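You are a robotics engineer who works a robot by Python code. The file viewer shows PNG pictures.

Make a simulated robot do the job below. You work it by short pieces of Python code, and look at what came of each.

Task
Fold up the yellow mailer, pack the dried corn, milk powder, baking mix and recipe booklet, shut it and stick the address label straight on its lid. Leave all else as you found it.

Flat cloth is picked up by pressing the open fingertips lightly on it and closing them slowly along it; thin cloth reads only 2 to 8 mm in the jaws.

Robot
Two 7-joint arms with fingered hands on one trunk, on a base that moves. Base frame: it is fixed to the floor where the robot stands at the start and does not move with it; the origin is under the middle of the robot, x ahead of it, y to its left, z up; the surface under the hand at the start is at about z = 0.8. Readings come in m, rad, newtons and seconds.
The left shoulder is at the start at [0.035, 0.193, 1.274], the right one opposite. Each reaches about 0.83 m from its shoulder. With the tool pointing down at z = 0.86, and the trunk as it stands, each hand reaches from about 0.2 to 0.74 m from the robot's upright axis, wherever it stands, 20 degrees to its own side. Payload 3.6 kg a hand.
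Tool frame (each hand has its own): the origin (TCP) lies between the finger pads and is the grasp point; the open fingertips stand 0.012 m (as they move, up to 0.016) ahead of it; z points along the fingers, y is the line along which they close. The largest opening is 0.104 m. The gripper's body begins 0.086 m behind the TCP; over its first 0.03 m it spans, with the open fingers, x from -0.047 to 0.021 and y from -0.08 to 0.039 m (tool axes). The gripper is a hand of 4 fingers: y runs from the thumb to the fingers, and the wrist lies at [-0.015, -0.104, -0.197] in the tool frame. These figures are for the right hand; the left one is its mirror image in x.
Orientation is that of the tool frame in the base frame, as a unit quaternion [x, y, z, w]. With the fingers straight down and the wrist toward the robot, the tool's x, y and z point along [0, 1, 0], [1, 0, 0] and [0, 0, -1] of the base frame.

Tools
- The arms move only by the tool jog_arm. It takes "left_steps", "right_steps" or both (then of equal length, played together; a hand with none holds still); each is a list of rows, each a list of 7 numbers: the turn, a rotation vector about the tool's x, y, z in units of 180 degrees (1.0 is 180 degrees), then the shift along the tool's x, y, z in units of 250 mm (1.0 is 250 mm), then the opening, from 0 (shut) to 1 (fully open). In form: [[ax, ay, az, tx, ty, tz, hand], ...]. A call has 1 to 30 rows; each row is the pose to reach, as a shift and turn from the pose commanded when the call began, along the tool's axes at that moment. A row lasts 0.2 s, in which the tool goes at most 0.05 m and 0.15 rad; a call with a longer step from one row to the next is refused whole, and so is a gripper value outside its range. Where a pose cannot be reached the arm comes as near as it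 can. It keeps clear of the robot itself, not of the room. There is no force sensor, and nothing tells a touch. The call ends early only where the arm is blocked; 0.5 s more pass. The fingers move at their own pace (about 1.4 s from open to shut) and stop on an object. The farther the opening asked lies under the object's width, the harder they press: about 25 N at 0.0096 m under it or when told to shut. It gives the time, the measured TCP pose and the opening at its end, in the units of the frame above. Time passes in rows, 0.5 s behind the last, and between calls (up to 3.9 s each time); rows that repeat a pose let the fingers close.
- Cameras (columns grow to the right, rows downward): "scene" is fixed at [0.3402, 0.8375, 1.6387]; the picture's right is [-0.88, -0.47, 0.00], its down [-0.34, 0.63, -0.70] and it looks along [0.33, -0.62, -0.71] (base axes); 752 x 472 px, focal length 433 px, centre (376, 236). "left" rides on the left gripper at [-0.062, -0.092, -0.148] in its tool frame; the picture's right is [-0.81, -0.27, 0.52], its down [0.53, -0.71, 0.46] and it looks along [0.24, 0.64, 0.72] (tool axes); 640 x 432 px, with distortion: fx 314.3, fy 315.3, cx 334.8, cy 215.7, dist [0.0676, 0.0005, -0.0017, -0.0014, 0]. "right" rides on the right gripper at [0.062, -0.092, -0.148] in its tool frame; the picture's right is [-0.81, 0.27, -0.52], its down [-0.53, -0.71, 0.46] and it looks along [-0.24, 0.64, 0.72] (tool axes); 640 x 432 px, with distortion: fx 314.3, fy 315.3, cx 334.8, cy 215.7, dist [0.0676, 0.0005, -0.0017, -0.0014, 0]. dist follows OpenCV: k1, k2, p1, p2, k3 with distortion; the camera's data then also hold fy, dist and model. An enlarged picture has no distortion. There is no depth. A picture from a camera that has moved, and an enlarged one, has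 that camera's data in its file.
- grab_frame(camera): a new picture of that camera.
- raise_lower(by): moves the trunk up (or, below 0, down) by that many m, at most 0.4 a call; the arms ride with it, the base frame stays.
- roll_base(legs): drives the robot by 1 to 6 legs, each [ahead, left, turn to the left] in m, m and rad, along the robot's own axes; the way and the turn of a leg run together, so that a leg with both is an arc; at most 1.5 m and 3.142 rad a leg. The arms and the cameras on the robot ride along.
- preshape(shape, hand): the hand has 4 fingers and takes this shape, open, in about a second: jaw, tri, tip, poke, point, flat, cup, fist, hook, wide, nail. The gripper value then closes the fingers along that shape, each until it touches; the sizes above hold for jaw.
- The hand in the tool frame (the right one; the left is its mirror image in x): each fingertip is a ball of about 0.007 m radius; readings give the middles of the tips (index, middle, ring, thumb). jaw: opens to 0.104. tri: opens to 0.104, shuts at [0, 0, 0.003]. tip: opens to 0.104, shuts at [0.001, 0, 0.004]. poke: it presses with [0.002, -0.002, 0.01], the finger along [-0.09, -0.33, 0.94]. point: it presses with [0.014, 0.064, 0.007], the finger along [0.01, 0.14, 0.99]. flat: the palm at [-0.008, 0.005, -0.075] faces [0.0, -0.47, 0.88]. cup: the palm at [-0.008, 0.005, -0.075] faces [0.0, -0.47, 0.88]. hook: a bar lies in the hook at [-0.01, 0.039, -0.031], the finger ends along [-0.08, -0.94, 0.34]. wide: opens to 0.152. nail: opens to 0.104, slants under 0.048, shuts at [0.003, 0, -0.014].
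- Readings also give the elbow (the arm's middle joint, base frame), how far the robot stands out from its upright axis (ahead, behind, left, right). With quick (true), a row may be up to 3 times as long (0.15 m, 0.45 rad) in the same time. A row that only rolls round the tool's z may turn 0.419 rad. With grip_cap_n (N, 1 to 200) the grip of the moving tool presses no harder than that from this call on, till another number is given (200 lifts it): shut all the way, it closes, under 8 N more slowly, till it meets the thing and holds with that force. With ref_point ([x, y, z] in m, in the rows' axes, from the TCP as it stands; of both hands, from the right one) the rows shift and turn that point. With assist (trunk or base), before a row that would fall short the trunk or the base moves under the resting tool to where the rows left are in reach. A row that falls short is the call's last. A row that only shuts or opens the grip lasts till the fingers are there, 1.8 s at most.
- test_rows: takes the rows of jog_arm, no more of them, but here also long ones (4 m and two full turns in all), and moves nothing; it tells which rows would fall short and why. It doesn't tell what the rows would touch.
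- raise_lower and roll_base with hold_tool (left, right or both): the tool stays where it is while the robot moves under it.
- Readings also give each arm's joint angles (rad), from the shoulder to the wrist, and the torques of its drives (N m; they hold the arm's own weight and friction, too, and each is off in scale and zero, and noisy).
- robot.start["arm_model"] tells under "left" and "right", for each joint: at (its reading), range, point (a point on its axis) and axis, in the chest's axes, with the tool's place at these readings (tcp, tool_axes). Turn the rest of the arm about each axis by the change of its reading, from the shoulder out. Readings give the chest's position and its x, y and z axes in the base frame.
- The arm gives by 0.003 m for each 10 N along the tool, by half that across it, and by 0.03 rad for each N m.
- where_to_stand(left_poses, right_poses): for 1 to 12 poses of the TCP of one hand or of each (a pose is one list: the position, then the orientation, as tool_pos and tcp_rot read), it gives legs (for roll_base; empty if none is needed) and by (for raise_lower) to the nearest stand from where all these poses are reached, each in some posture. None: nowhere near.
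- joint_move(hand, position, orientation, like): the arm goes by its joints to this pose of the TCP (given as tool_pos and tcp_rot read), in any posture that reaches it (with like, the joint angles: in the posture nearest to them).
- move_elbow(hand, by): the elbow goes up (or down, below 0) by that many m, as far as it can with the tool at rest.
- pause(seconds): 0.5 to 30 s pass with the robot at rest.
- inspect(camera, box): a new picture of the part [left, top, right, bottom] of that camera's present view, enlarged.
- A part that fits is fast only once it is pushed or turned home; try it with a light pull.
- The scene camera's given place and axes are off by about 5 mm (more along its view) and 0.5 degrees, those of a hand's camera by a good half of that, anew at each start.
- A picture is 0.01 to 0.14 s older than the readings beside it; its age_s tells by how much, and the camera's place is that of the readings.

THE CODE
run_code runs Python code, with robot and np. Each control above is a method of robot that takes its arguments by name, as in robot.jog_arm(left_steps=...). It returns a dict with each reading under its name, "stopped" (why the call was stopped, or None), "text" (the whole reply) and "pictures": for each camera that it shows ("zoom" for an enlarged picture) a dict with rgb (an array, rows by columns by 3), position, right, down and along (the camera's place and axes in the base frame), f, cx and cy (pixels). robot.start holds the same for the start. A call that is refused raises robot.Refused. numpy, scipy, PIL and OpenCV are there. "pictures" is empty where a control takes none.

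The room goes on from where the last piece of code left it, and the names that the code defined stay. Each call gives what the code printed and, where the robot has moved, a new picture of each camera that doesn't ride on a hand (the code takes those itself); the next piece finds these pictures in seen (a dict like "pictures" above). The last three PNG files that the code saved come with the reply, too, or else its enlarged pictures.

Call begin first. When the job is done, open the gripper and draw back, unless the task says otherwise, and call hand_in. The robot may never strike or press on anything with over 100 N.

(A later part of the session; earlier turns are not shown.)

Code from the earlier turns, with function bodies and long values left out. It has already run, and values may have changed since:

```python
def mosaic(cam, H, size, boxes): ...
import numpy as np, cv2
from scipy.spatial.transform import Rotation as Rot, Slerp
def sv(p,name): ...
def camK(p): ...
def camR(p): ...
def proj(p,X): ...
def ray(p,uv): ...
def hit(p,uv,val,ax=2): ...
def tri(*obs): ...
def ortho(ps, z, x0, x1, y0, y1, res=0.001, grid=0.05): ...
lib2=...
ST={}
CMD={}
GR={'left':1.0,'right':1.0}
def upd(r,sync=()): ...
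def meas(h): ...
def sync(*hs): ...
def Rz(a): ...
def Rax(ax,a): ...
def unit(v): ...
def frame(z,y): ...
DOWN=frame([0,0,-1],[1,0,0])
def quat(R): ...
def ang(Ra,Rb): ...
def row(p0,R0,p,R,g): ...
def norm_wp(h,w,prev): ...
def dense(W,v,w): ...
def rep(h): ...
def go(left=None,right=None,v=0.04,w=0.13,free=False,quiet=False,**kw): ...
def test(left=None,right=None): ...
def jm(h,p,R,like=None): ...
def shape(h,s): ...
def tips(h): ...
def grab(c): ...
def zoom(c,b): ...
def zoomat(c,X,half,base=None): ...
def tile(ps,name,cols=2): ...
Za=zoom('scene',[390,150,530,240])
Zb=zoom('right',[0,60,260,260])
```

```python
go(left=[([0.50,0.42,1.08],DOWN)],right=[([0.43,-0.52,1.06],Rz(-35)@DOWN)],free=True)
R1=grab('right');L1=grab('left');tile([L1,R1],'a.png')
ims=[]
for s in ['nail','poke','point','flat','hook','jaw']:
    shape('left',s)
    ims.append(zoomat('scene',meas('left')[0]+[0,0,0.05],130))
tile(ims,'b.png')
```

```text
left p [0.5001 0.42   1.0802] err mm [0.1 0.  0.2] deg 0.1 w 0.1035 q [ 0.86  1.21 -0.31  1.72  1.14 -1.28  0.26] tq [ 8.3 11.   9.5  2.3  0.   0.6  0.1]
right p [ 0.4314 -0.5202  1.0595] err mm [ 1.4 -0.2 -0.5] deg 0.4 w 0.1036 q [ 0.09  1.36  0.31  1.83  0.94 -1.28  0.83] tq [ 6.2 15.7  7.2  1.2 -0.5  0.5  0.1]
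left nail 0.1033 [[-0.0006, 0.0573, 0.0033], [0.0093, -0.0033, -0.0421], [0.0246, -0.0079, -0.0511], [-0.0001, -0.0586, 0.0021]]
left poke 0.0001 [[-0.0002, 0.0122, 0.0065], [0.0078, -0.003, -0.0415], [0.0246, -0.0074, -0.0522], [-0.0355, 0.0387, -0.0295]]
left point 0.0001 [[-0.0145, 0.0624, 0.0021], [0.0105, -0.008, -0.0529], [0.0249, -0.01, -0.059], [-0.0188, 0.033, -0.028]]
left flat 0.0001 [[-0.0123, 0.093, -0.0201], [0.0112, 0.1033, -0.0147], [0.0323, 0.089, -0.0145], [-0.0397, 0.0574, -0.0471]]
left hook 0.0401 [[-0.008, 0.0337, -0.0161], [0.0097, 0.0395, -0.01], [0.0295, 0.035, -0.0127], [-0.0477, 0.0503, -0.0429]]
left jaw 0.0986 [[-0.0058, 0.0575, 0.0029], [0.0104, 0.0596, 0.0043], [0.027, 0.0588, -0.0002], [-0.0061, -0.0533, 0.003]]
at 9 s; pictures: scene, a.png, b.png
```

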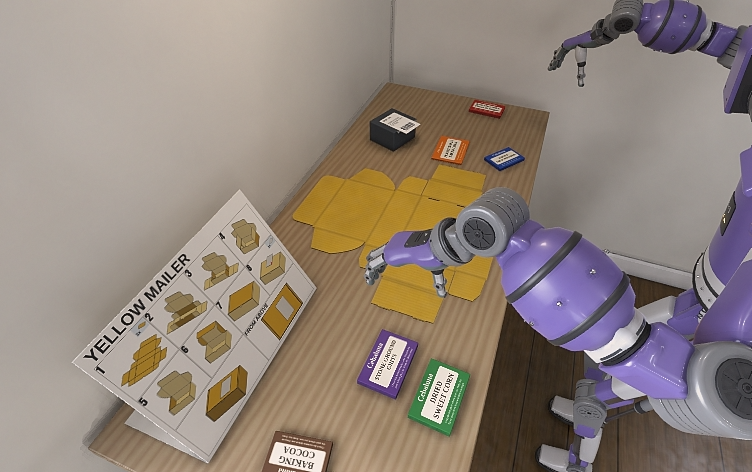

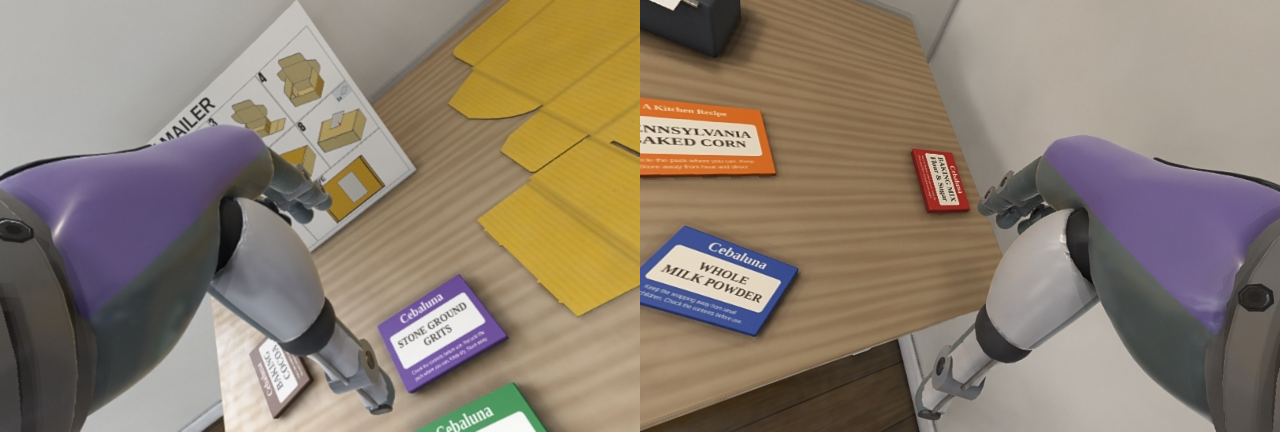

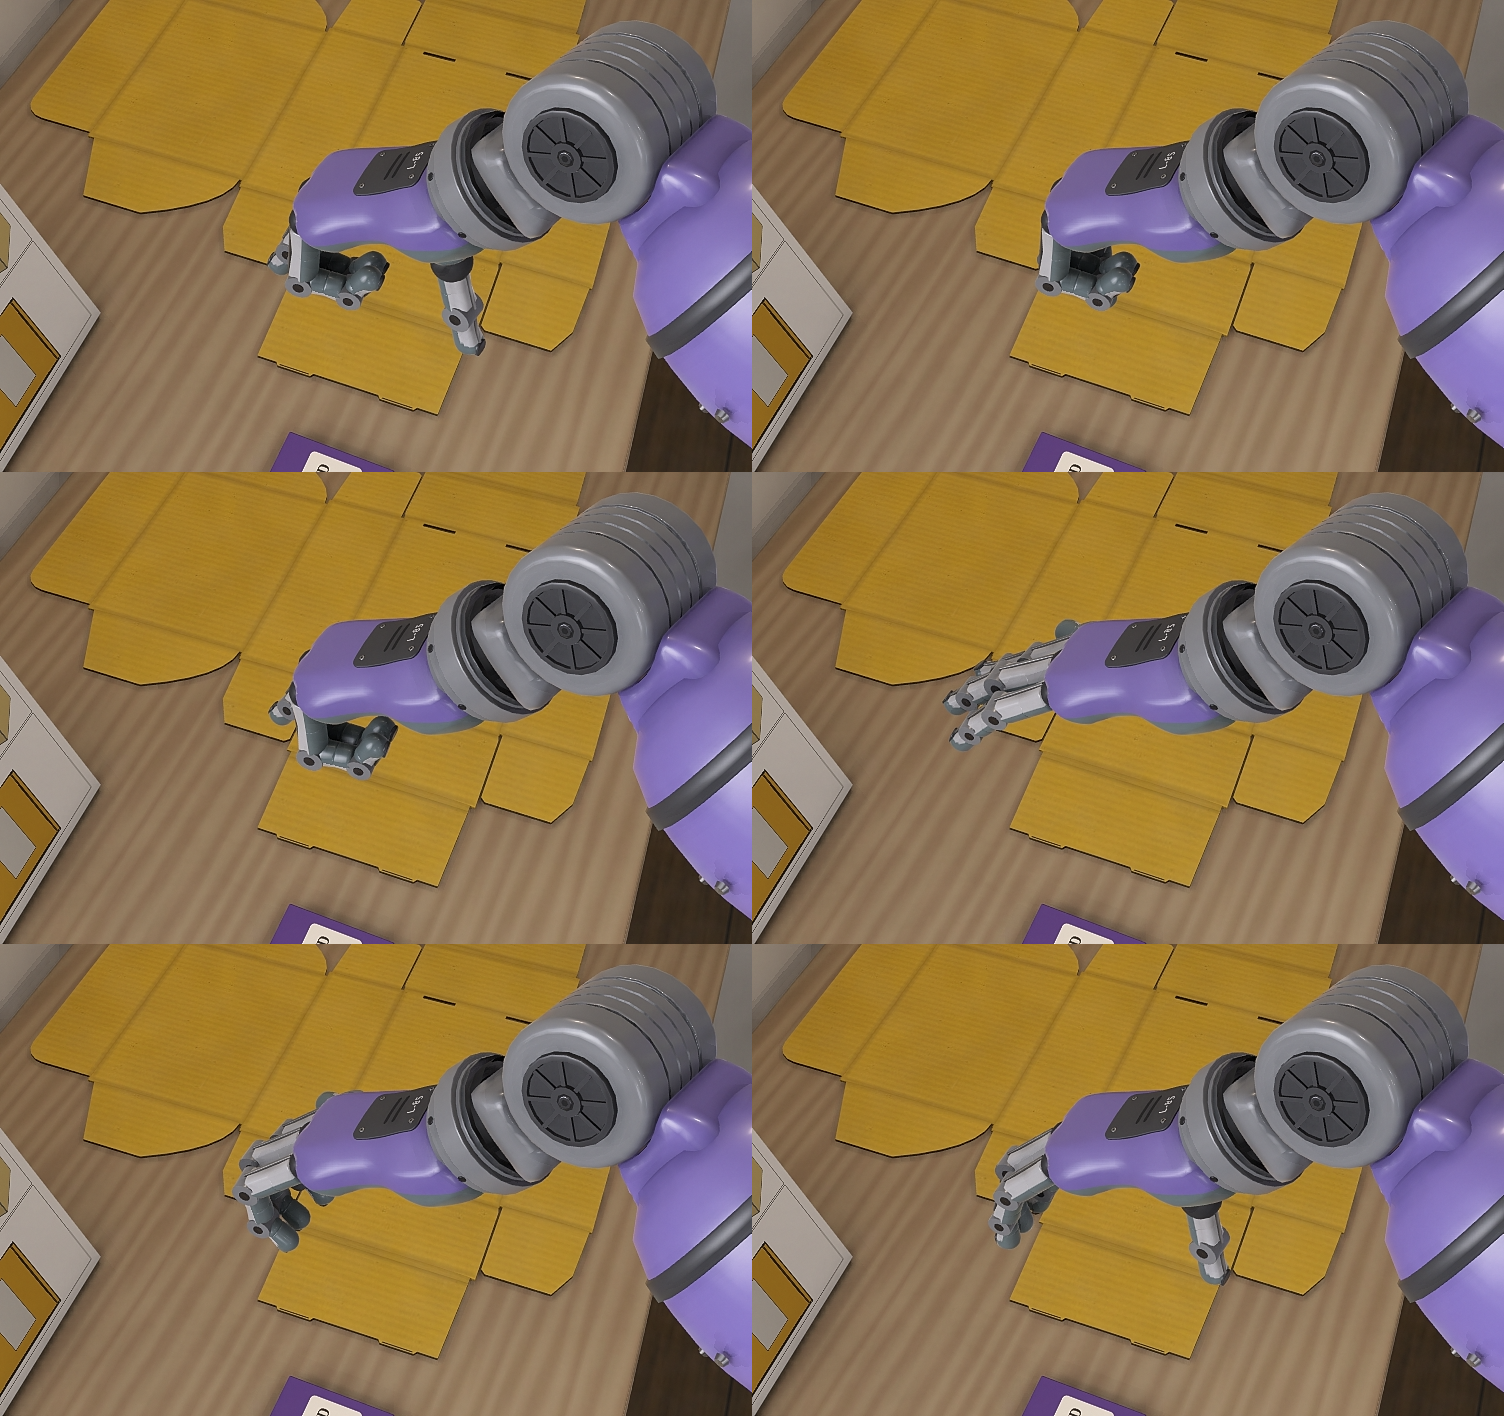

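```python
go(left=[([0.30,0.55,1.05],Rz(30)@DOWN)],free=True)
cam=np.array([0.3402,0.8375,1.6387]);P=np.array([0.58,0.08,1.15])
x=unit(cam-P);y=unit(np.array([1,0,0.])-x*x[0]);Rv=np.stack([x,y,np.cross(x,y)],1)
test(right=[([0.55,-0.2,1.1],DOWN),(P,Rv)])
go(right=[([0.55,-0.2,1.1],DOWN),(P,Rv)],free=True)
def toolview(p,h,y0=-0.16,y1=0.13,z0=-0.22,z1=0.03,res=0.0004,xp=0.0):
    pos,R=meas(h);ys=np.arange(y0,y1,res);zs=np.arange(z0,z1,res);Y,Z=np.meshgrid(ys,zs)
    Pw=pos+np.stack([np.full_like(Y,xp),Y,Z],-1)@R.T
    uv=proj(p,Pw).astype(np.float32);im=cv2.remap(p['rgb'],uv[...,0],uv[...,1],cv2.INTER_CUBIC)
    for yy in np.arange(np.ceil(y0/0.02)*0.02,y1,0.02):
        cv2.putText(im,'%d'%round(yy*1000),(int((yy-y0)/res)-10,10),0,0.35,(255,0,0),1)
        for zz in np.arange(np.ceil(z0/0.02)*0.02,z1,0.02): cv2.drawMarker(im,(int(round((yy-y0)/res)),int(round((zz-z0)/res))),(255,0,0),cv2.MARKER_CROSS,5,1)
    for zz in np.arange(np.ceil(z0/0.02)*0.02,z1,0.02): cv2.putText(im,'%d'%round(zz*1000),(0,int((zz-z0)/res)+4),0,0.35,(255,0,0),1)
    for t in ST[h+'_fingertips']: cv2.circle(im,(int((t[1]-y0)/res),int((t[2]-z0)/res)),2,(0,255,0),-1)
    return im
ims=[]
for s,g in [('jaw',1),('jaw',0),('nail',0.46),('nail',0.2)]:
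    if ST['right_shape']!=s: shape('right',s)
    go(right=[(None,None,g)]*2,quiet=True);print(s,g,ST['right_width'],ST['right_fingertips'])
    ims.append(toolview(zoomat('scene',P+Rv@[0,-0.02,-0.09],110),'right'))
tile(ims,'a.png')
```

```text
left p [0.299  0.5486 1.049 ] err mm [-1.  -1.4 -1. ] deg 0.3 w 0.0968 q [ 0.77  2.18 -1.1   2.06  1.13 -0.4   1.07] tq [ 1.2 11.8  7.4 -1.1  0.1  0.2 -0. ]
every row is in reach
right fingertips at the last pose, as now bent (base frame): [[0.634, 0.099, 1.156], [0.639, 0.086, 1.146], [0.644, 0.07, 1.141], [0.522, 0.069, 1.138]]
right p [0.5832 0.0811 1.1449] err mm [ 3.2  1.1 -5.1] deg 0.6 w 0.1036 q [ 1.33  0.2  -0.71  1.54  0.8  -1.26  0.81] tq [15.7  0.5  5.4  4.2 -0.1  1.   0.1]
jaw 1 0.1036 [[0.005, 0.0581, 0.0027], [-0.0107, 0.0592, 0.005], [-0.0278, 0.0588, 0.0002], [-0.0004, -0.0584, 0.0027]]
jaw 0 0.0003 [[0.0061, 0.0029, 0.0039], [-0.0092, 0.0018, 0.0027], [-0.0273, 0.0042, 0.0005], [-0.0012, -0.0019, 0.0028]]
right nail 0.094 [[0.0015, 0.0525, 0.0044], [-0.0087, -0.0054, -0.0445], [-0.0247, -0.0103, -0.0519], [-0.0003, -0.0541, 0.0027]]
nail 0.46 0.0479 [[0.0007, 0.031, -0.0133], [-0.0087, -0.004, -0.0472], [-0.0252, -0.0074, -0.0547], [0.0013, -0.0327, -0.014]]
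nail 0.2 0.0207 [[0.0031, 0.0173, -0.0137], [-0.0087, -0.004, -0.0472], [-0.0239, -0.0069, -0.0555], [0.0021, -0.0192, -0.015]]
at 31 s; pictures: scene, a.png
```

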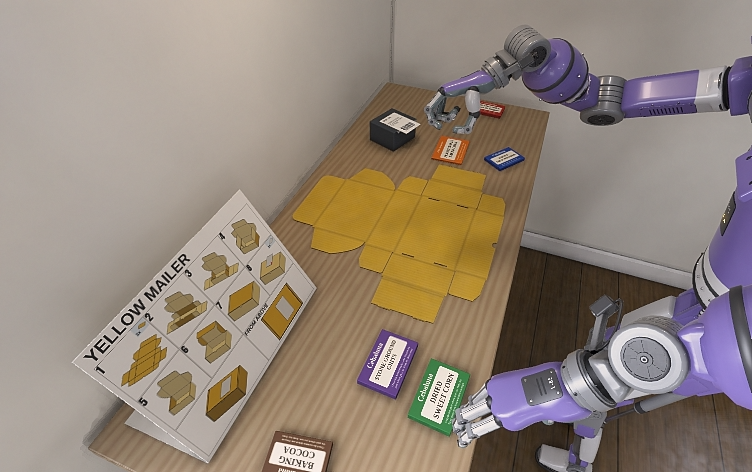

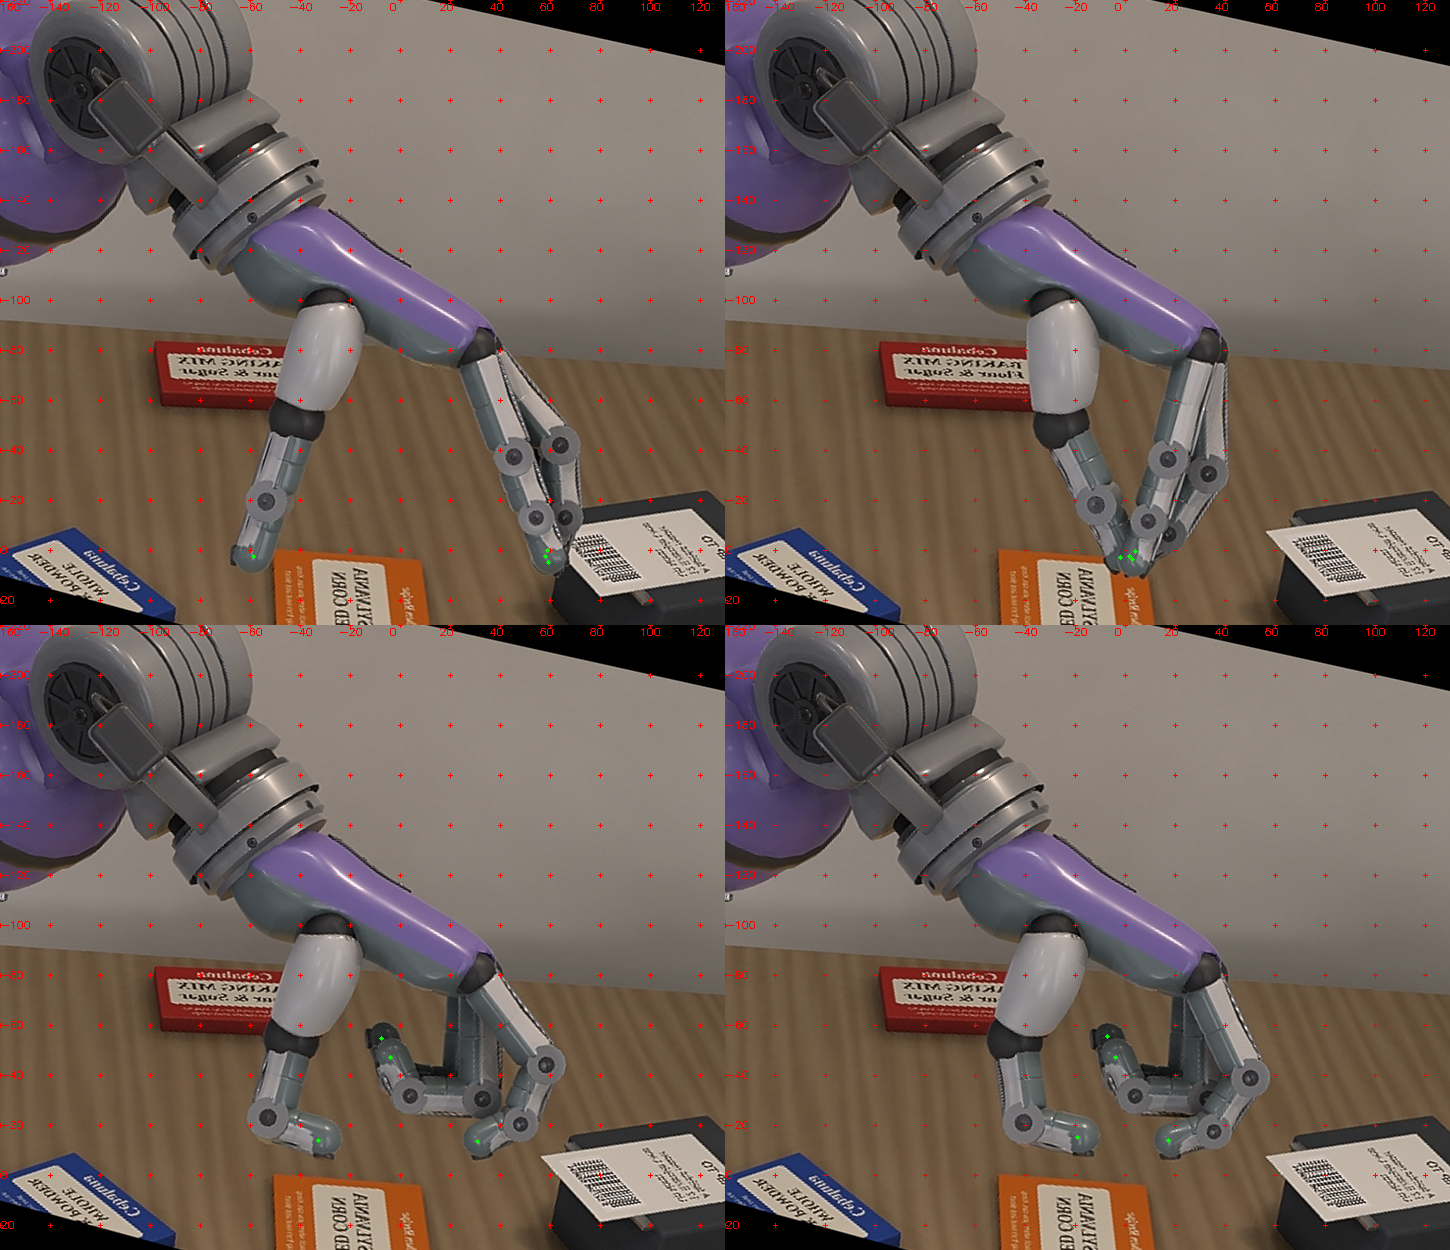

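```python
z=zoomat('scene',meas('right')[0]+Rv@[0,0,-0.02],62)
sv(toolview(z,'right',-0.06,0.06,-0.05,0.01,0.0001),'b.png')
ims=[]
for s,g in [('poke',1),('point',1),('hook',1),('hook',0),('flat',1),('wide',1)]:
    if ST['right_shape']!=s: shape('right',s)
    go(right=[(None,None,g)]*3,quiet=True);print(s,g,ST['right_width'],ST['right_fingertips'])
    ims.append(toolview(zoomat('scene',P+Rv@[0,-0.02,-0.09],110),'right',z0=-0.15,res=0.0004))
tile(ims,'a.png')
```

```text
right poke 0.0 [[0.0018, 0.0064, 0.0038], [-0.0086, -0.0033, -0.0412], [-0.025, -0.0073, -0.052], [0.0102, 0.0018, -0.0395]]
poke 1 0.0 [[0.0025, 0.0008, 0.0034], [-0.0088, -0.0038, -0.0471], [-0.0253, -0.0071, -0.0552], [0.0064, -0.0033, -0.0408]]
right point 0.0 [[0.0147, 0.0624, 0.0006], [-0.0104, -0.0073, -0.0514], [-0.0255, -0.0093, -0.0583], [0.018, 0.0336, -0.0273]]
point 1 0.0 [[0.0137, 0.0586, 0.0029], [-0.0101, -0.0069, -0.0568], [-0.0249, -0.0093, -0.0637], [0.0179, 0.0306, -0.027]]
right hook 0.0399 [[0.0078, 0.0338, -0.0165], [-0.0108, 0.0365, -0.0105], [-0.0284, 0.0333, -0.0146], [0.0494, 0.0498, -0.0434]]
hook 1 0.0399 [[0.0079, 0.0324, -0.0169], [-0.0097, 0.0375, -0.0105], [-0.0292, 0.0312, -0.016], [0.0501, 0.0478, -0.0402]]
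hook 0 0.0 [[0.0062, 0.0026, -0.0563], [-0.0102, 0.0029, -0.0538], [-0.0272, -0.001, -0.057], [0.0407, 0.0523, -0.0431]]
right flat 0.0962 [[0.0114, 0.0933, -0.0222], [-0.0112, 0.1026, -0.0148], [-0.0317, 0.0916, -0.0189], [0.0397, 0.0559, -0.046]]
flat 1 0.0 [[0.0111, 0.0967, -0.0255], [-0.0114, 0.1052, -0.019], [-0.0322, 0.0971, -0.0245], [0.0415, 0.0565, -0.0463]]
right wide 0.1272 [[0.0065, 0.0827, -0.0142], [-0.0111, 0.0862, -0.0127], [-0.0278, 0.086, -0.018], [0.0126, -0.0717, -0.0067]]
wide 1 0.1521 [[0.0064, 0.0831, -0.0148], [-0.0108, 0.0834, -0.0125], [-0.0271, 0.0833, -0.017], [-0.0002, -0.084, -0.015]]
at 55 s; pictures: scene, b.png, a.png
```

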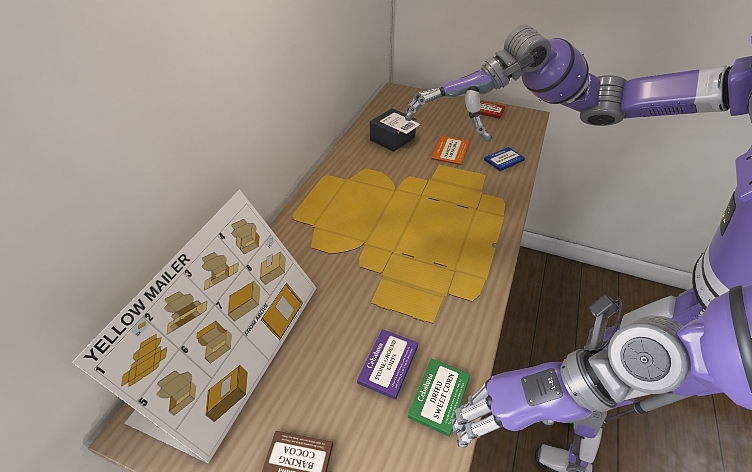

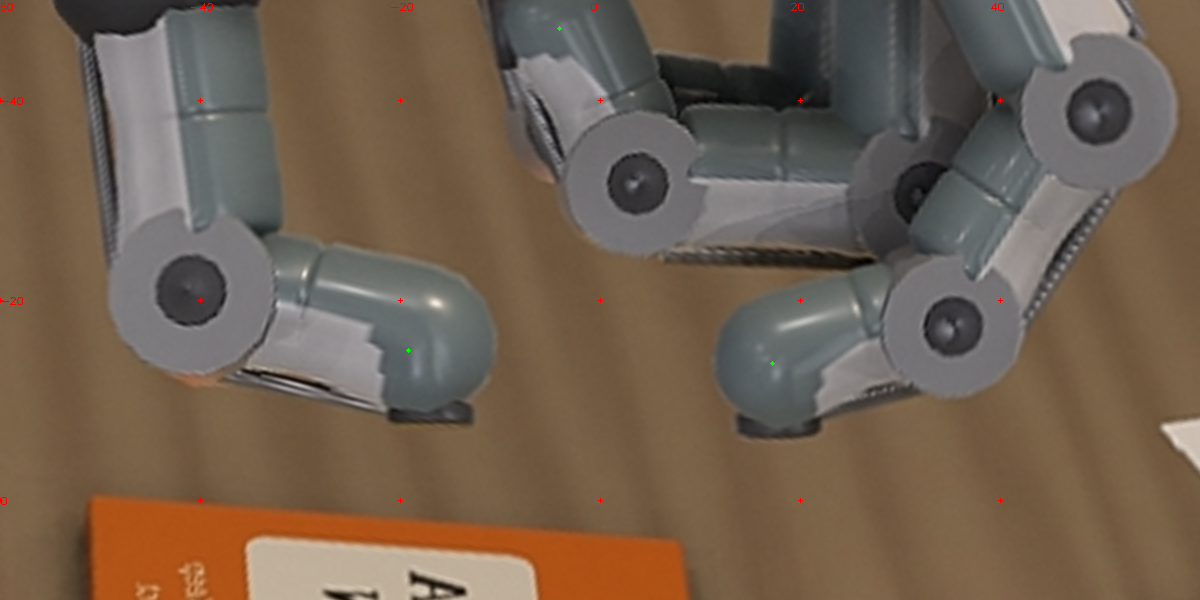

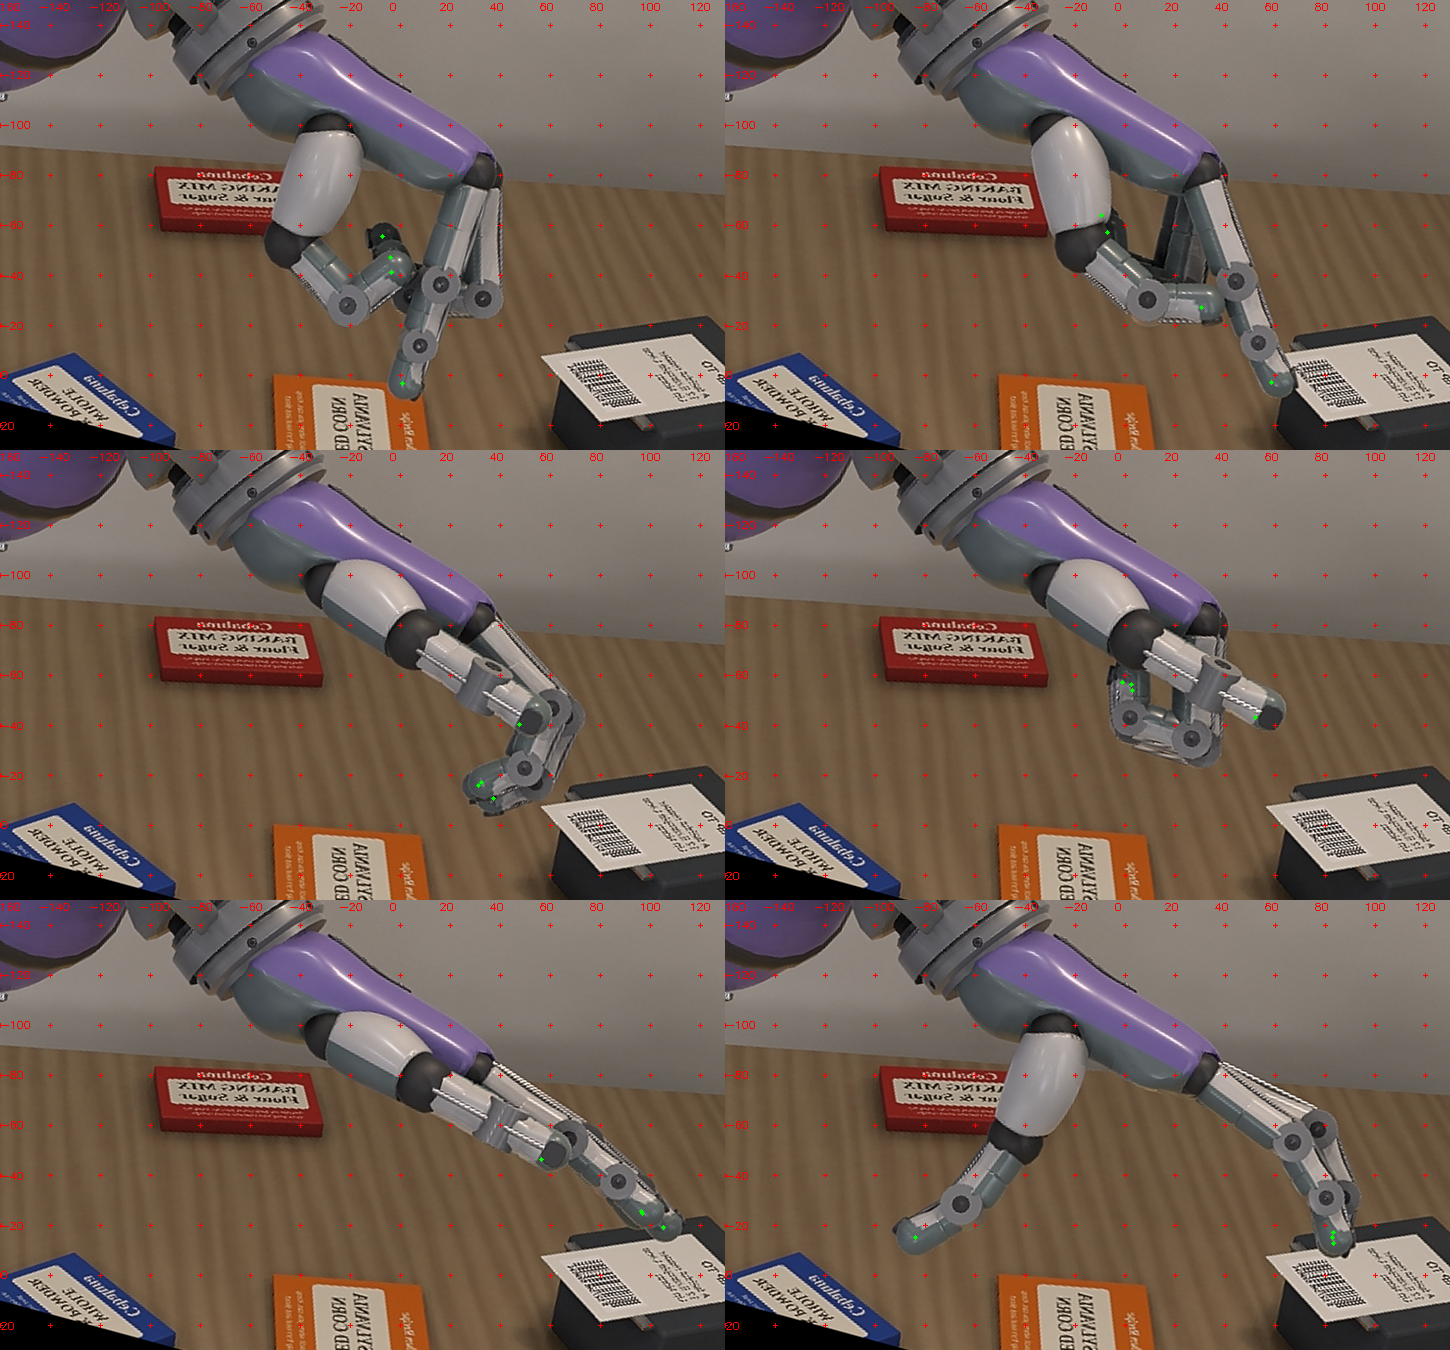

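```python
shape('right','jaw')
views=[]
def addview(c):
    p=grab(c);p['cam']=c
    if c!='scene': p['tool']=meas(c)
    views.append(p);return p
def mir(p,R):
    M=np.diag([1,-1,1.]);return np.array(p)*[1,-1,1],M@R@np.diag([-1,1,1.])
poses=[([0.55,-0.15,1.05],DOWN),([0.55,-0.12,1.0],Rz(40)@Rax([0,1,0],25)@DOWN),([0.58,-0.05,0.98],Rz(-25)@Rax([0,1,0],25)@DOWN),([0.50,-0.25,0.95],Rz(25)@DOWN),([0.55,-0.2,1.1],Rz(10)@Rax([0,1,0],20)@DOWN)]
test(right=poses)
for p,R in poses:
    go(right=[(p,R),(p,R)],free=True);addview('right')
go(right=[([0.35,-0.45,1.05],DOWN)],free=True)
for p,R in poses:
    p,R=mir(p,R);go(left=[(p,R),(p,R)],free=True);addview('left')
go(left=[([0.25,0.5,1.05],Rz(30)@DOWN)],free=True)
tile(views,'a.png',3)
```

```text
right jaw 0.103 [[0.0056, 0.0562, 0.0048], [-0.0109, 0.062, 0.0022], [-0.0268, 0.0623, -0.001], [0.0009, -0.0607, 0.0006]]
every row is in reach
right fingertips at the last pose, as now bent (base frame): [[0.595, -0.186, 1.08], [0.602, -0.202, 1.078], [0.608, -0.218, 1.081], [0.491, -0.211, 1.12]]
right p [ 0.548  -0.1484  1.0532] err mm [-2.   1.6  3.2] deg 0.3 w 0.1027 q [ 1.23  0.62 -0.8   1.84  0.64 -1.59  0.8 ] tq [14.4  2.8  5.8  2.6 -0.4  0.4  0. ]
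right p [ 0.5491 -0.1209  0.9993] err mm [-0.9 -0.9 -0.7] deg 0.4 w 0.1027 q [ 1.42  0.4  -0.95  1.25  1.06 -1.61 -0.05] tq [16.3  2.   6.1  3.5  0.   0.4  0.1]
right p [ 0.5806 -0.0519  0.9793] err mm [ 0.6 -1.9 -0.7] deg 0.4 w 0.1027 q [ 1.42  0.16 -0.94  1.04  0.71 -1.68  1.08] tq [17.5  0.6  4.4  4.2 -0.2  0.2  0. ]
right p [ 0.5014 -0.2501  0.9482] err mm [ 1.4 -0.1 -1.8] deg 0.7 w 0.1027 q [ 0.94  1.03 -0.8   1.81  1.04 -0.96  0.19] tq [11.2  8.   6.7  2.6 -0.   0.7  0.1]
right p [ 0.5483 -0.1989  1.1005] err mm [-1.7  1.1  0.5] deg 0.4 w 0.1027 q [ 1.54  0.62 -0.89  1.44  1.09 -1.74  0.44] tq [15.5  3.   6.1  2.4 -0.2  0.5  0. ]
right p [ 0.3495 -0.4516  1.0513] err mm [-0.5 -1.6  1.3] deg 0.1 w 0.1027 q [ 0.93  1.99 -1.02  2.11  1.47 -0.51  0.36] tq [ 3.4 11.7  6.6 -1.5 -0.1  0.6  0.1]
left p [0.5507 0.1501 1.053 ] err mm [0.7 0.1 3. ] deg 0.2 w 0.0968 q [ 1.23  0.62 -0.8   1.83  0.65 -1.58  0.79] tq [12.5  2.7  8.6  3.2 -0.2  0.4  0.1]
left p [0.5489 0.1227 0.998 ] err mm [-1.1  2.7 -2. ] deg 0.3 w 0.0968 q [ 1.4   0.39 -0.93  1.24  1.03 -1.62 -0.05] tq [15.9  0.1  7.2  3.1  0.2  0.2  0. ]
left p [0.5817 0.0481 0.9796] err mm [ 1.7 -1.9 -0.4] deg 0.1 w 0.0968 q [ 1.42  0.14 -0.92  1.02  0.7  -1.69  1.06] tq [16.7 -1.5  5.3  3.4  0.   0.2 -0.1]
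left p [0.5001 0.2501 0.9489] err mm [ 0.1  0.1 -1.1] deg 0.5 w 0.0968 q [ 0.92  1.03 -0.78  1.83  1.01 -0.99  0.21] tq [10.2  6.4  9.1  2.9  0.1  0.4  0.1]
left p [0.5484 0.2018 1.1002] err mm [-1.6  1.8  0.2] deg 0.4 w 0.0968 q [ 1.52  0.62 -0.87  1.43  1.08 -1.75  0.42] tq [14.3  1.5  8.2  2.6  0.1  0.3 -0.1]
left p [0.2516 0.5    1.0506] err mm [1.6 0.  0.6] deg 0.4 w 0.0968 q [ 1.08  2.28 -1.32  2.32  0.99 -0.52  1.12] tq [-1.3  8.1  7.5 -0.6  0.   0.2  0. ]
at 95 s; pictures: scene, a.png
```

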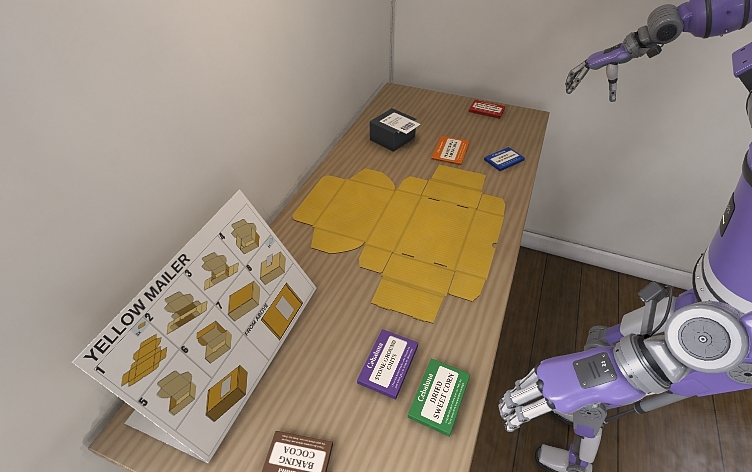

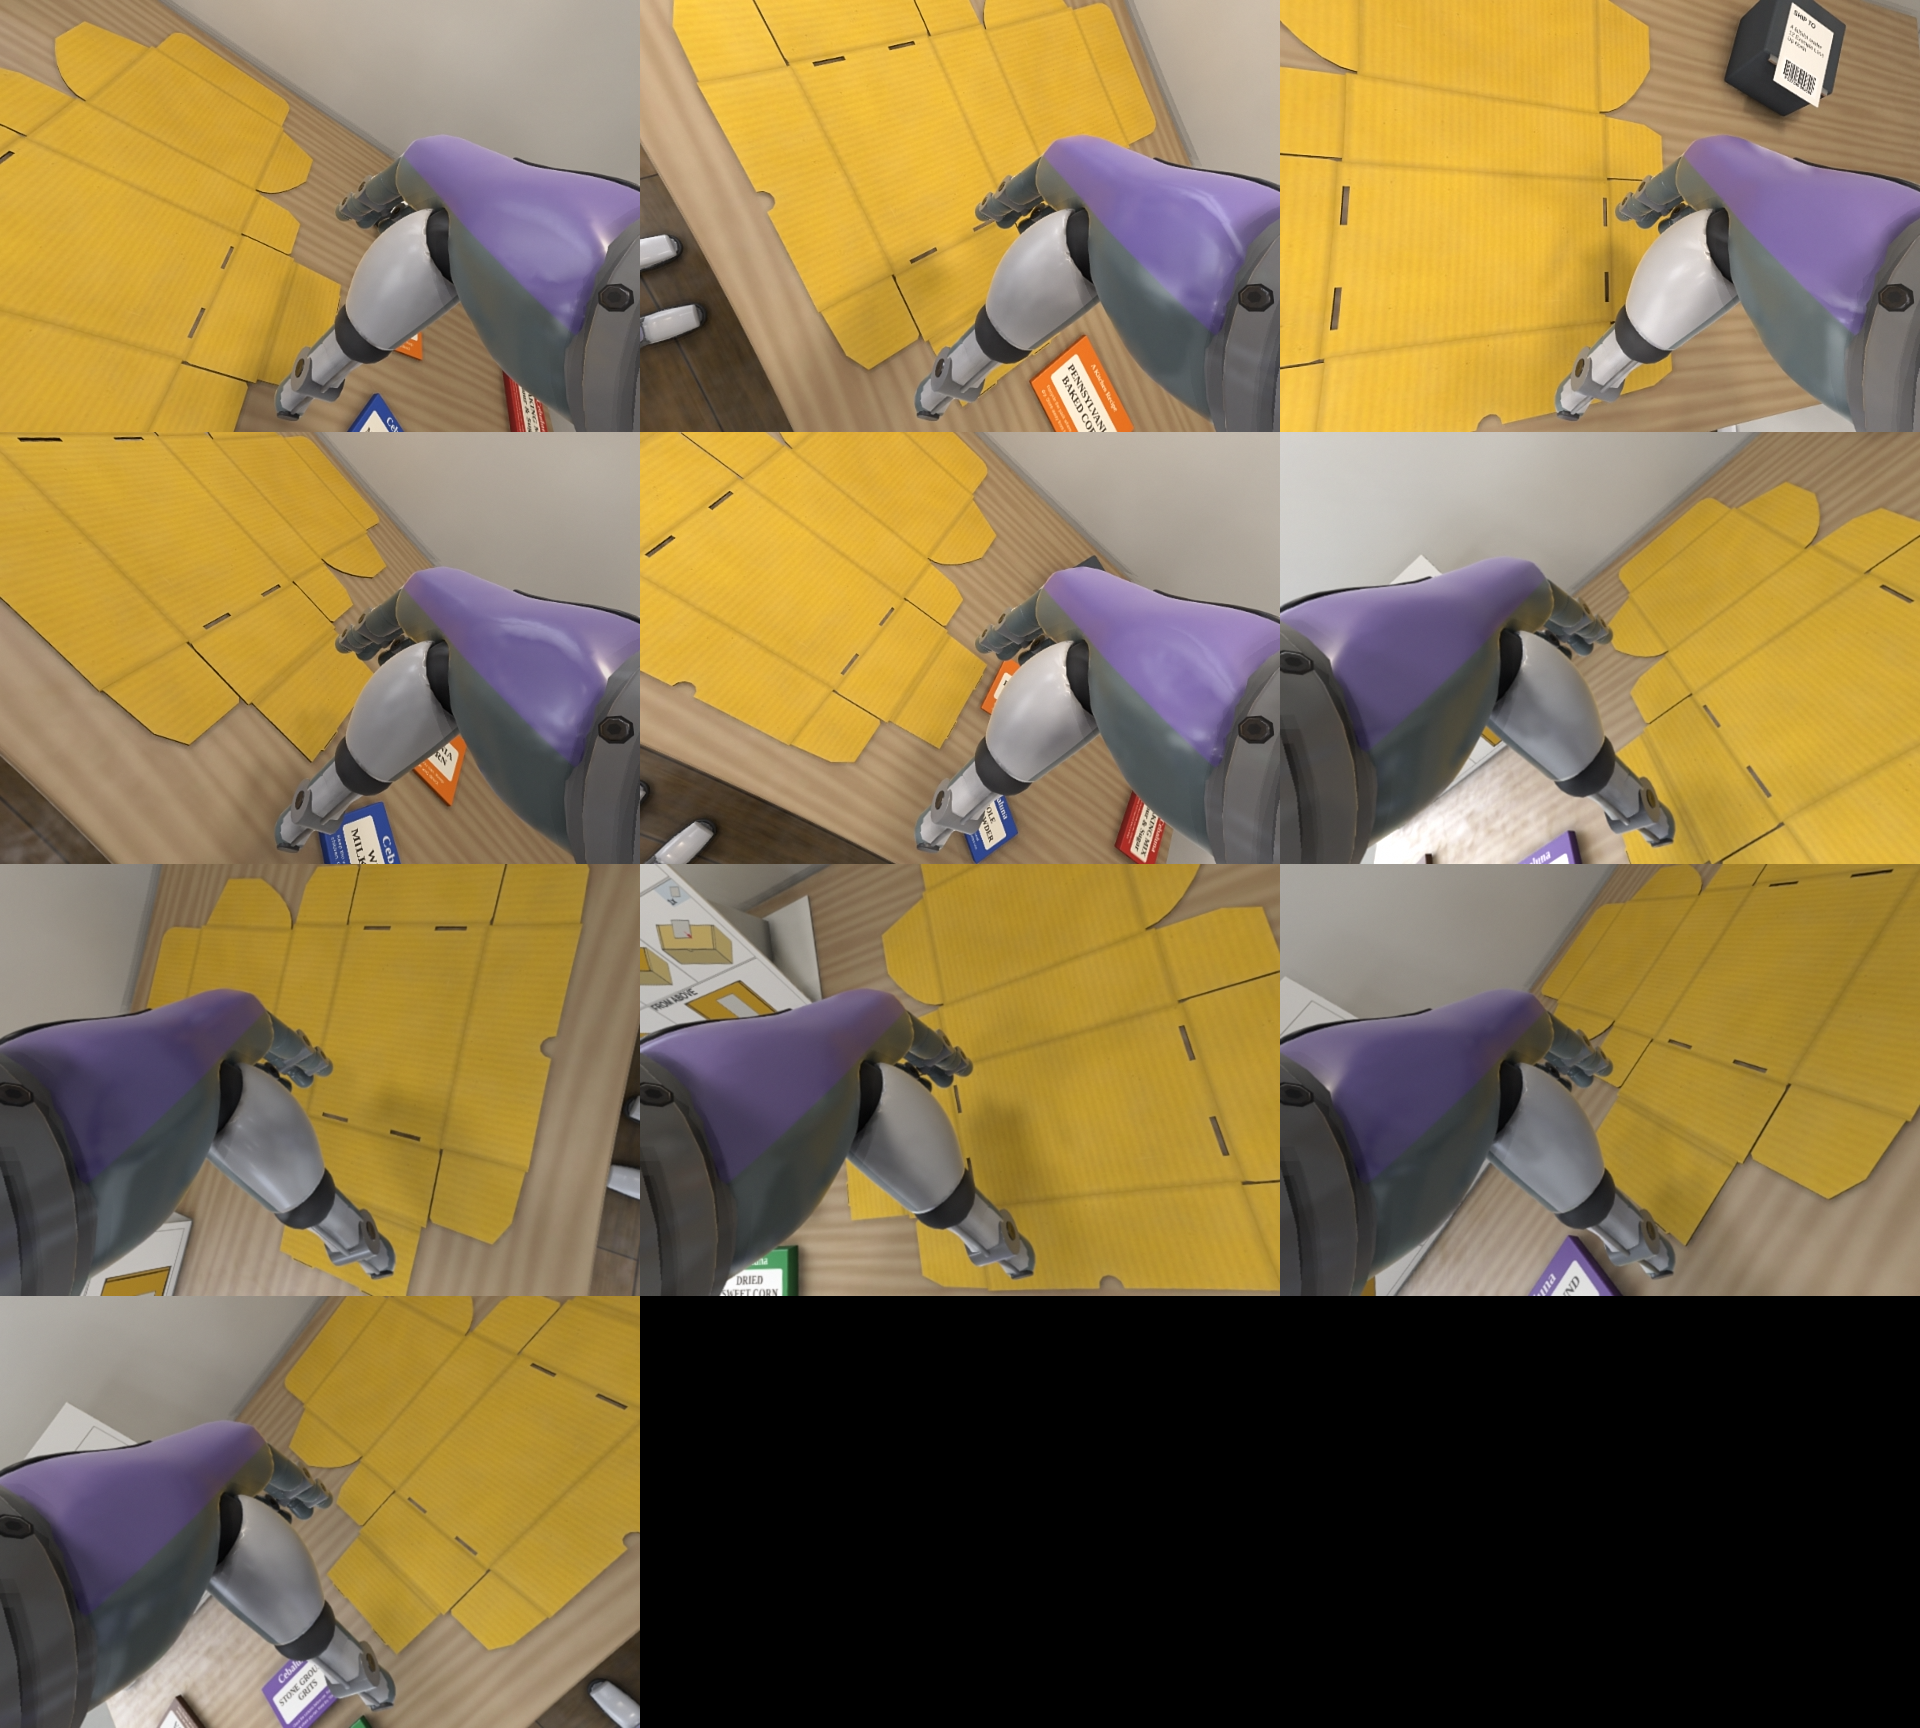

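```python
from scipy.optimize import least_squares
Sz=[zoom('scene',[x,y,x+140,y+88]) for x in (280,380) for y in (155,205,255)]
def yel(im):
    im=im.astype(np.float32);s=np.clip(((im[...,1]-im[...,2])/(im[...,1]+15)-0.3)/0.3,0,1)*np.clip((im[...,0]-40)/50,0,1)
    return s.astype(np.float32)
res=0.0005;X0,X1,Y0,Y1=0.38,1.02,-0.33,0.35;Z0=0.80
ref=ortho(Sz,Z0,X0,X1,Y0,Y1,res,0);ry=cv2.GaussianBlur(yel(ref),(0,0),1.5)
fe=cv2.goodFeaturesToTrack(cv2.GaussianBlur(ry,(0,0),2),60,0.03,30,blockSize=15).reshape(-1,2).astype(int)
def o2w(c,r): return np.array([X1-r*res,Y1-c*res,Z0])
obs=[];hw=28;sr=30
sc=grab('scene');sc['cam']='scene'
for k,(c,r) in enumerate(fe): obs.append((k,sc,proj(sc,o2w(c,r))))
for p in views:
    o=ortho(p,Z0,X0,X1,Y0,Y1,res,0);oy=cv2.GaussianBlur(yel(o),(0,0),1.0)
    for k,(c,r) in enumerate(fe):
        if min(c,r)<hw+sr or r+hw+sr>=o.shape[0] or c+hw+sr>=o.shape[1]: continue
        win=o[r-hw-10:r+hw+11,c-hw-10:c+hw+11]
        if (win.sum(2)==0).any() or ((win[...,2].astype(int)>win[...,0]*0.85)&(win.sum(2)>200)).mean()>0.03: continue
        m=cv2.matchTemplate(oy[r-hw-sr:r+hw+sr+1,c-hw-sr:c+hw+sr+1],ry[r-hw:r+hw+1,c-hw:c+hw+1],cv2.TM_CCOEFF_NORMED)
        _,mx,_,l=cv2.minMaxLoc(m)
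        if mx>0.85 and 0<l[0]<2*sr and 0<l[1]<2*sr: obs.append((k,p,proj(p,o2w(c+l[0]-sr,r+l[1]-sr))))
print(len(fe),len(obs))
ci={'scene':0,'left':1,'right':2}
def corr(p,d):
    q=dict(p);R=camR(p);R2=Rot.from_rotvec(d[3:]).as_matrix()@R
    q['position']=np.array(p['position'])+R.T@d[:3];q['right'],q['down'],q['along']=R2;return q
P0=np.array([o2w(c,r) for c,r in fe]);n=len(P0)
grp={}
for k,p,uv in obs: grp.setdefault(id(p),[p,[],[]]);grp[id(p)][1].append(k);grp[id(p)][2].append(uv)
def resid(x):
    d=x[:18].reshape(3,6);Pp=x[19:].reshape(-1,3);out=[]
    for p,ks,uvs in grp.values():
        out.append(((proj(corr(p,d[ci[p['cam']]]),Pp[ks])-np.array(uvs))/(0.25 if p['cam']=='scene' else 0.6)).ravel())
    out.append((d/np.array([[.005]*3+[.009]*3,[.003]*3+[.005]*3,[.003]*3+[.005]*3])).ravel())
    out.append((Pp[:,2]-x[18])/0.002)
    return np.concatenate(out)
s=least_squares(resid,np.r_[np.zeros(18),0.8,P0.ravel()],loss='soft_l1',x_scale=0.001)
CAL={c:s.x[:18].reshape(3,6)[i] for c,i in ci.items()};print(CAL,s.x[18],np.median(np.abs(s.fun)))
Pp=s.x[19:].reshape(-1,3)
im=ref.copy()
for (c,r),q,k in zip(fe,Pp,range(n)):
    cv2.circle(im,(int(c),int(r)),3,(255,0,0),-1);cv2.putText(im,'%.1f(%d)'%((q[2]-0.8)*1000,sum(o[0]==k for o in obs)),(int(c)+5,int(r)),0,0.5,(0,0,255),1)
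sv(im,'a.png')
```

```text
53 233
{'scene': array([ 0.004 ,  0.0035,  0.0034, -0.0021,  0.002 ,  0.0008]), 'left': array([ 0.003 ,  0.0033,  0.0047, -0.0003,  0.0042,  0.0046]), 'right': array([-0.0026,  0.0002,  0.0034, -0.0057, -0.0087,  0.0026])} 0.7999538814937013 0.49801554410957277
at 101 s; pictures: a.png
```

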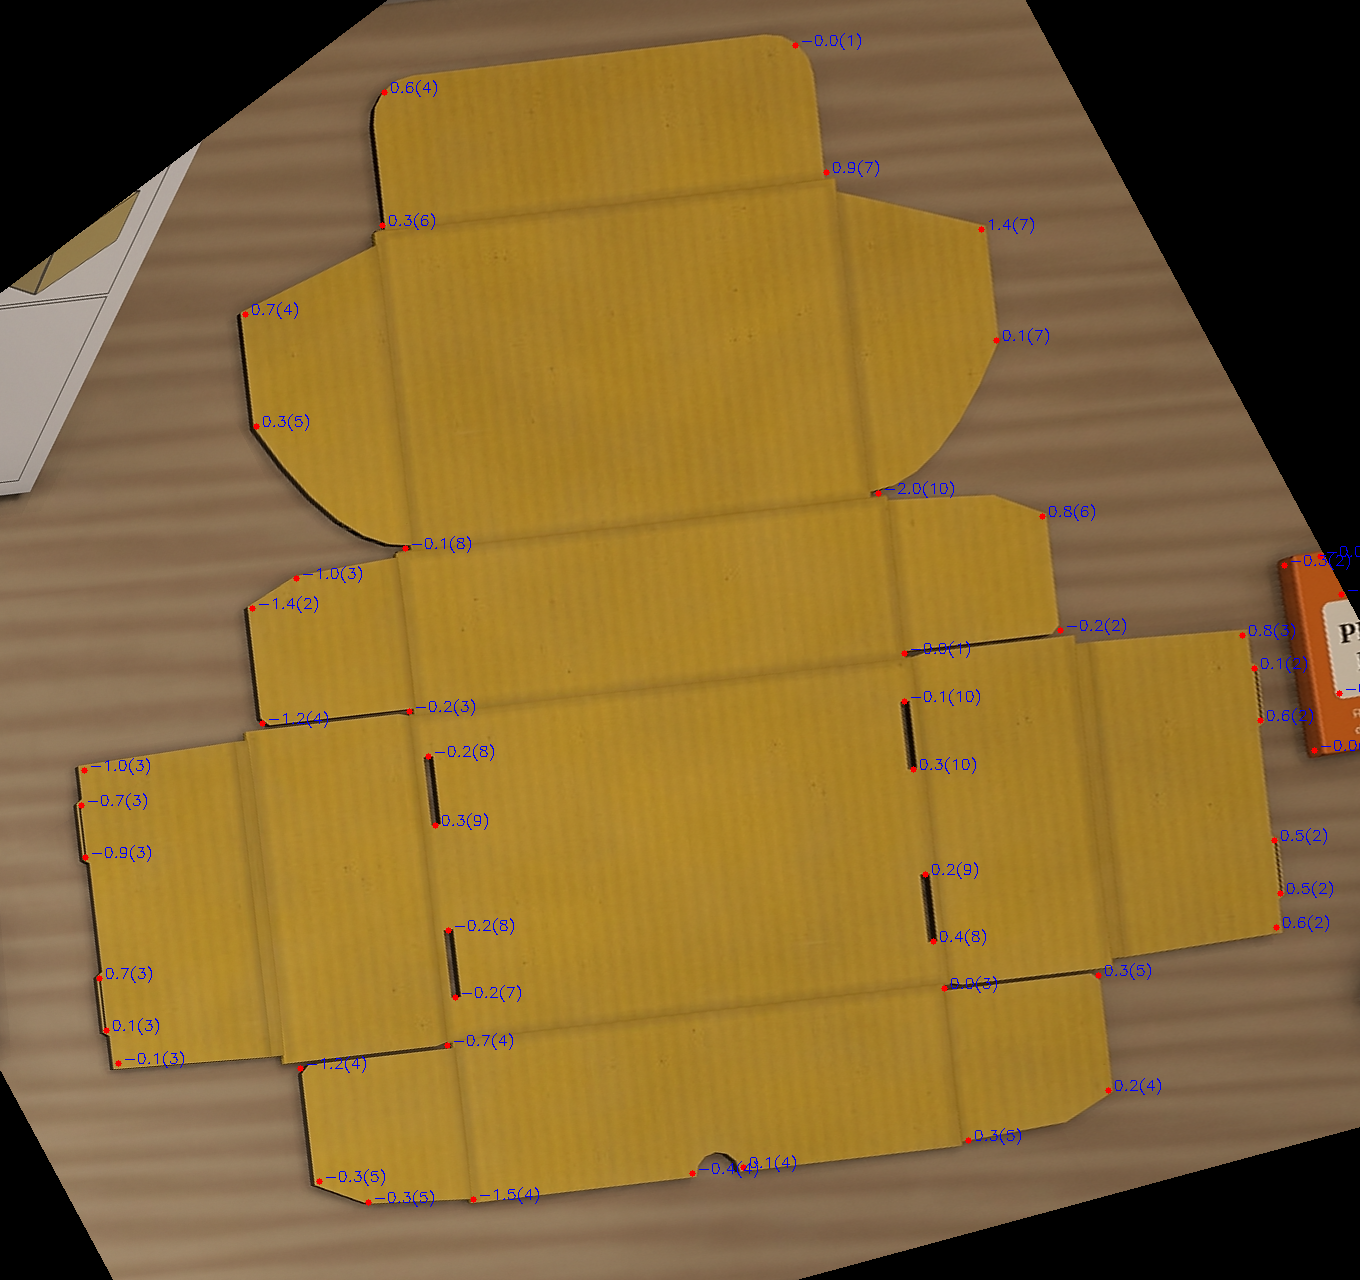

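```python
def grab(c):
    p=corr(robot.grab_frame(camera=c)['pictures'][c],CAL[c]);p['cam']=c;return p
def zoom(c,b):
    p=corr(robot.inspect(camera=c,box=[int(v) for v in b])['pictures']['zoom'],CAL[c]);p['cam']=c;return p
print(Sz[0]['along'],sc['along'])
Szc=[corr(p,CAL['scene']) for p in Sz]
sl=[hit(corr(sc,CAL['scene']),proj(sc,o2w(c,r)),0.8) for c,r in [(431,791),(452,963),(909,735),(929,907)]]
O=np.mean(sl,0);dv=(sl[0]+sl[1]-sl[2]-sl[3])/2;TH=np.degrees(np.arctan2(-dv[0],dv[1]));print(O,TH,np.linalg.norm(dv))
BX={'O':O.copy(),'th':TH}
def B(u,v,h=0.0): return BX['O']+Rz(BX['th'])@np.array([u,v,h])
def Bi(X): return (np.array(X)-BX['O'])@Rz(BX['th'])
def orthoB(ps,h,u0,u1,v0,v1,res=0.0005,grid=0.02):
    if isinstance(ps,dict): ps=[ps]
    us=np.arange(u1,u0,-res);vs=np.arange(v1,v0,-res);V,U=np.meshgrid(vs,us)
    P=BX['O']+np.stack([U,V,np.full_like(U,h)],-1)@Rz(BX['th']).T
    out=np.zeros(U.shape+(3,),np.uint8)
    for p in ps:
        uv=np.nan_to_num(proj(p,P),nan=-1e4).astype(np.float32);hh,w=p['rgb'].shape[:2]
        m=(uv[...,0]>1)&(uv[...,0]<w-2)&(uv[...,1]>1)&(uv[...,1]<hh-2)
        out[m]=cv2.remap(p['rgb'],uv[...,0],uv[...,1],cv2.INTER_CUBIC)[m]
    if grid:
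        for x in np.arange(np.ceil(u0/grid)*grid,u1,grid):
            r=int(round((u1-x)/res));cv2.putText(out,'%d'%round(x*1000),(0,r+4),0,0.4,(255,0,0),1)
            for y in np.arange(np.ceil(v0/grid)*grid,v1,grid): cv2.drawMarker(out,(int(round((v1-y)/res)),r),(0,0,255),cv2.MARKER_CROSS,5,1)
        for y in np.arange(np.ceil(v0/grid)*grid,v1,grid): cv2.putText(out,'%d'%round(y*1000),(int(round((v1-y)/res))-12,12),0,0.4,(255,0,0),1)
    return out
sv(orthoB(Szc,0,-0.26,0.42,-0.34,0.34),'a.png')
allz=[grab('scene')]+[zoom('scene',[x,y,x+160,y+100]) for x,y in [(400,80),(340,90),(340,320),(250,372)]]+Szc
sv(orthoB(allz,0.0,-0.3,0.5,-0.95,0.75,0.001,0.05),'b.png')
HOME0=orthoB(allz,0.0,-0.3,0.5,-0.95,0.75,0.001,0)
```

```text
[ 0.3325 -0.6175 -0.7128] [ 0.3325 -0.6175 -0.7128]
[0.594  0.0106 0.8   ] 6.821844809534488 0.2398398266585851
at 106 s; pictures: a.png, b.png
```

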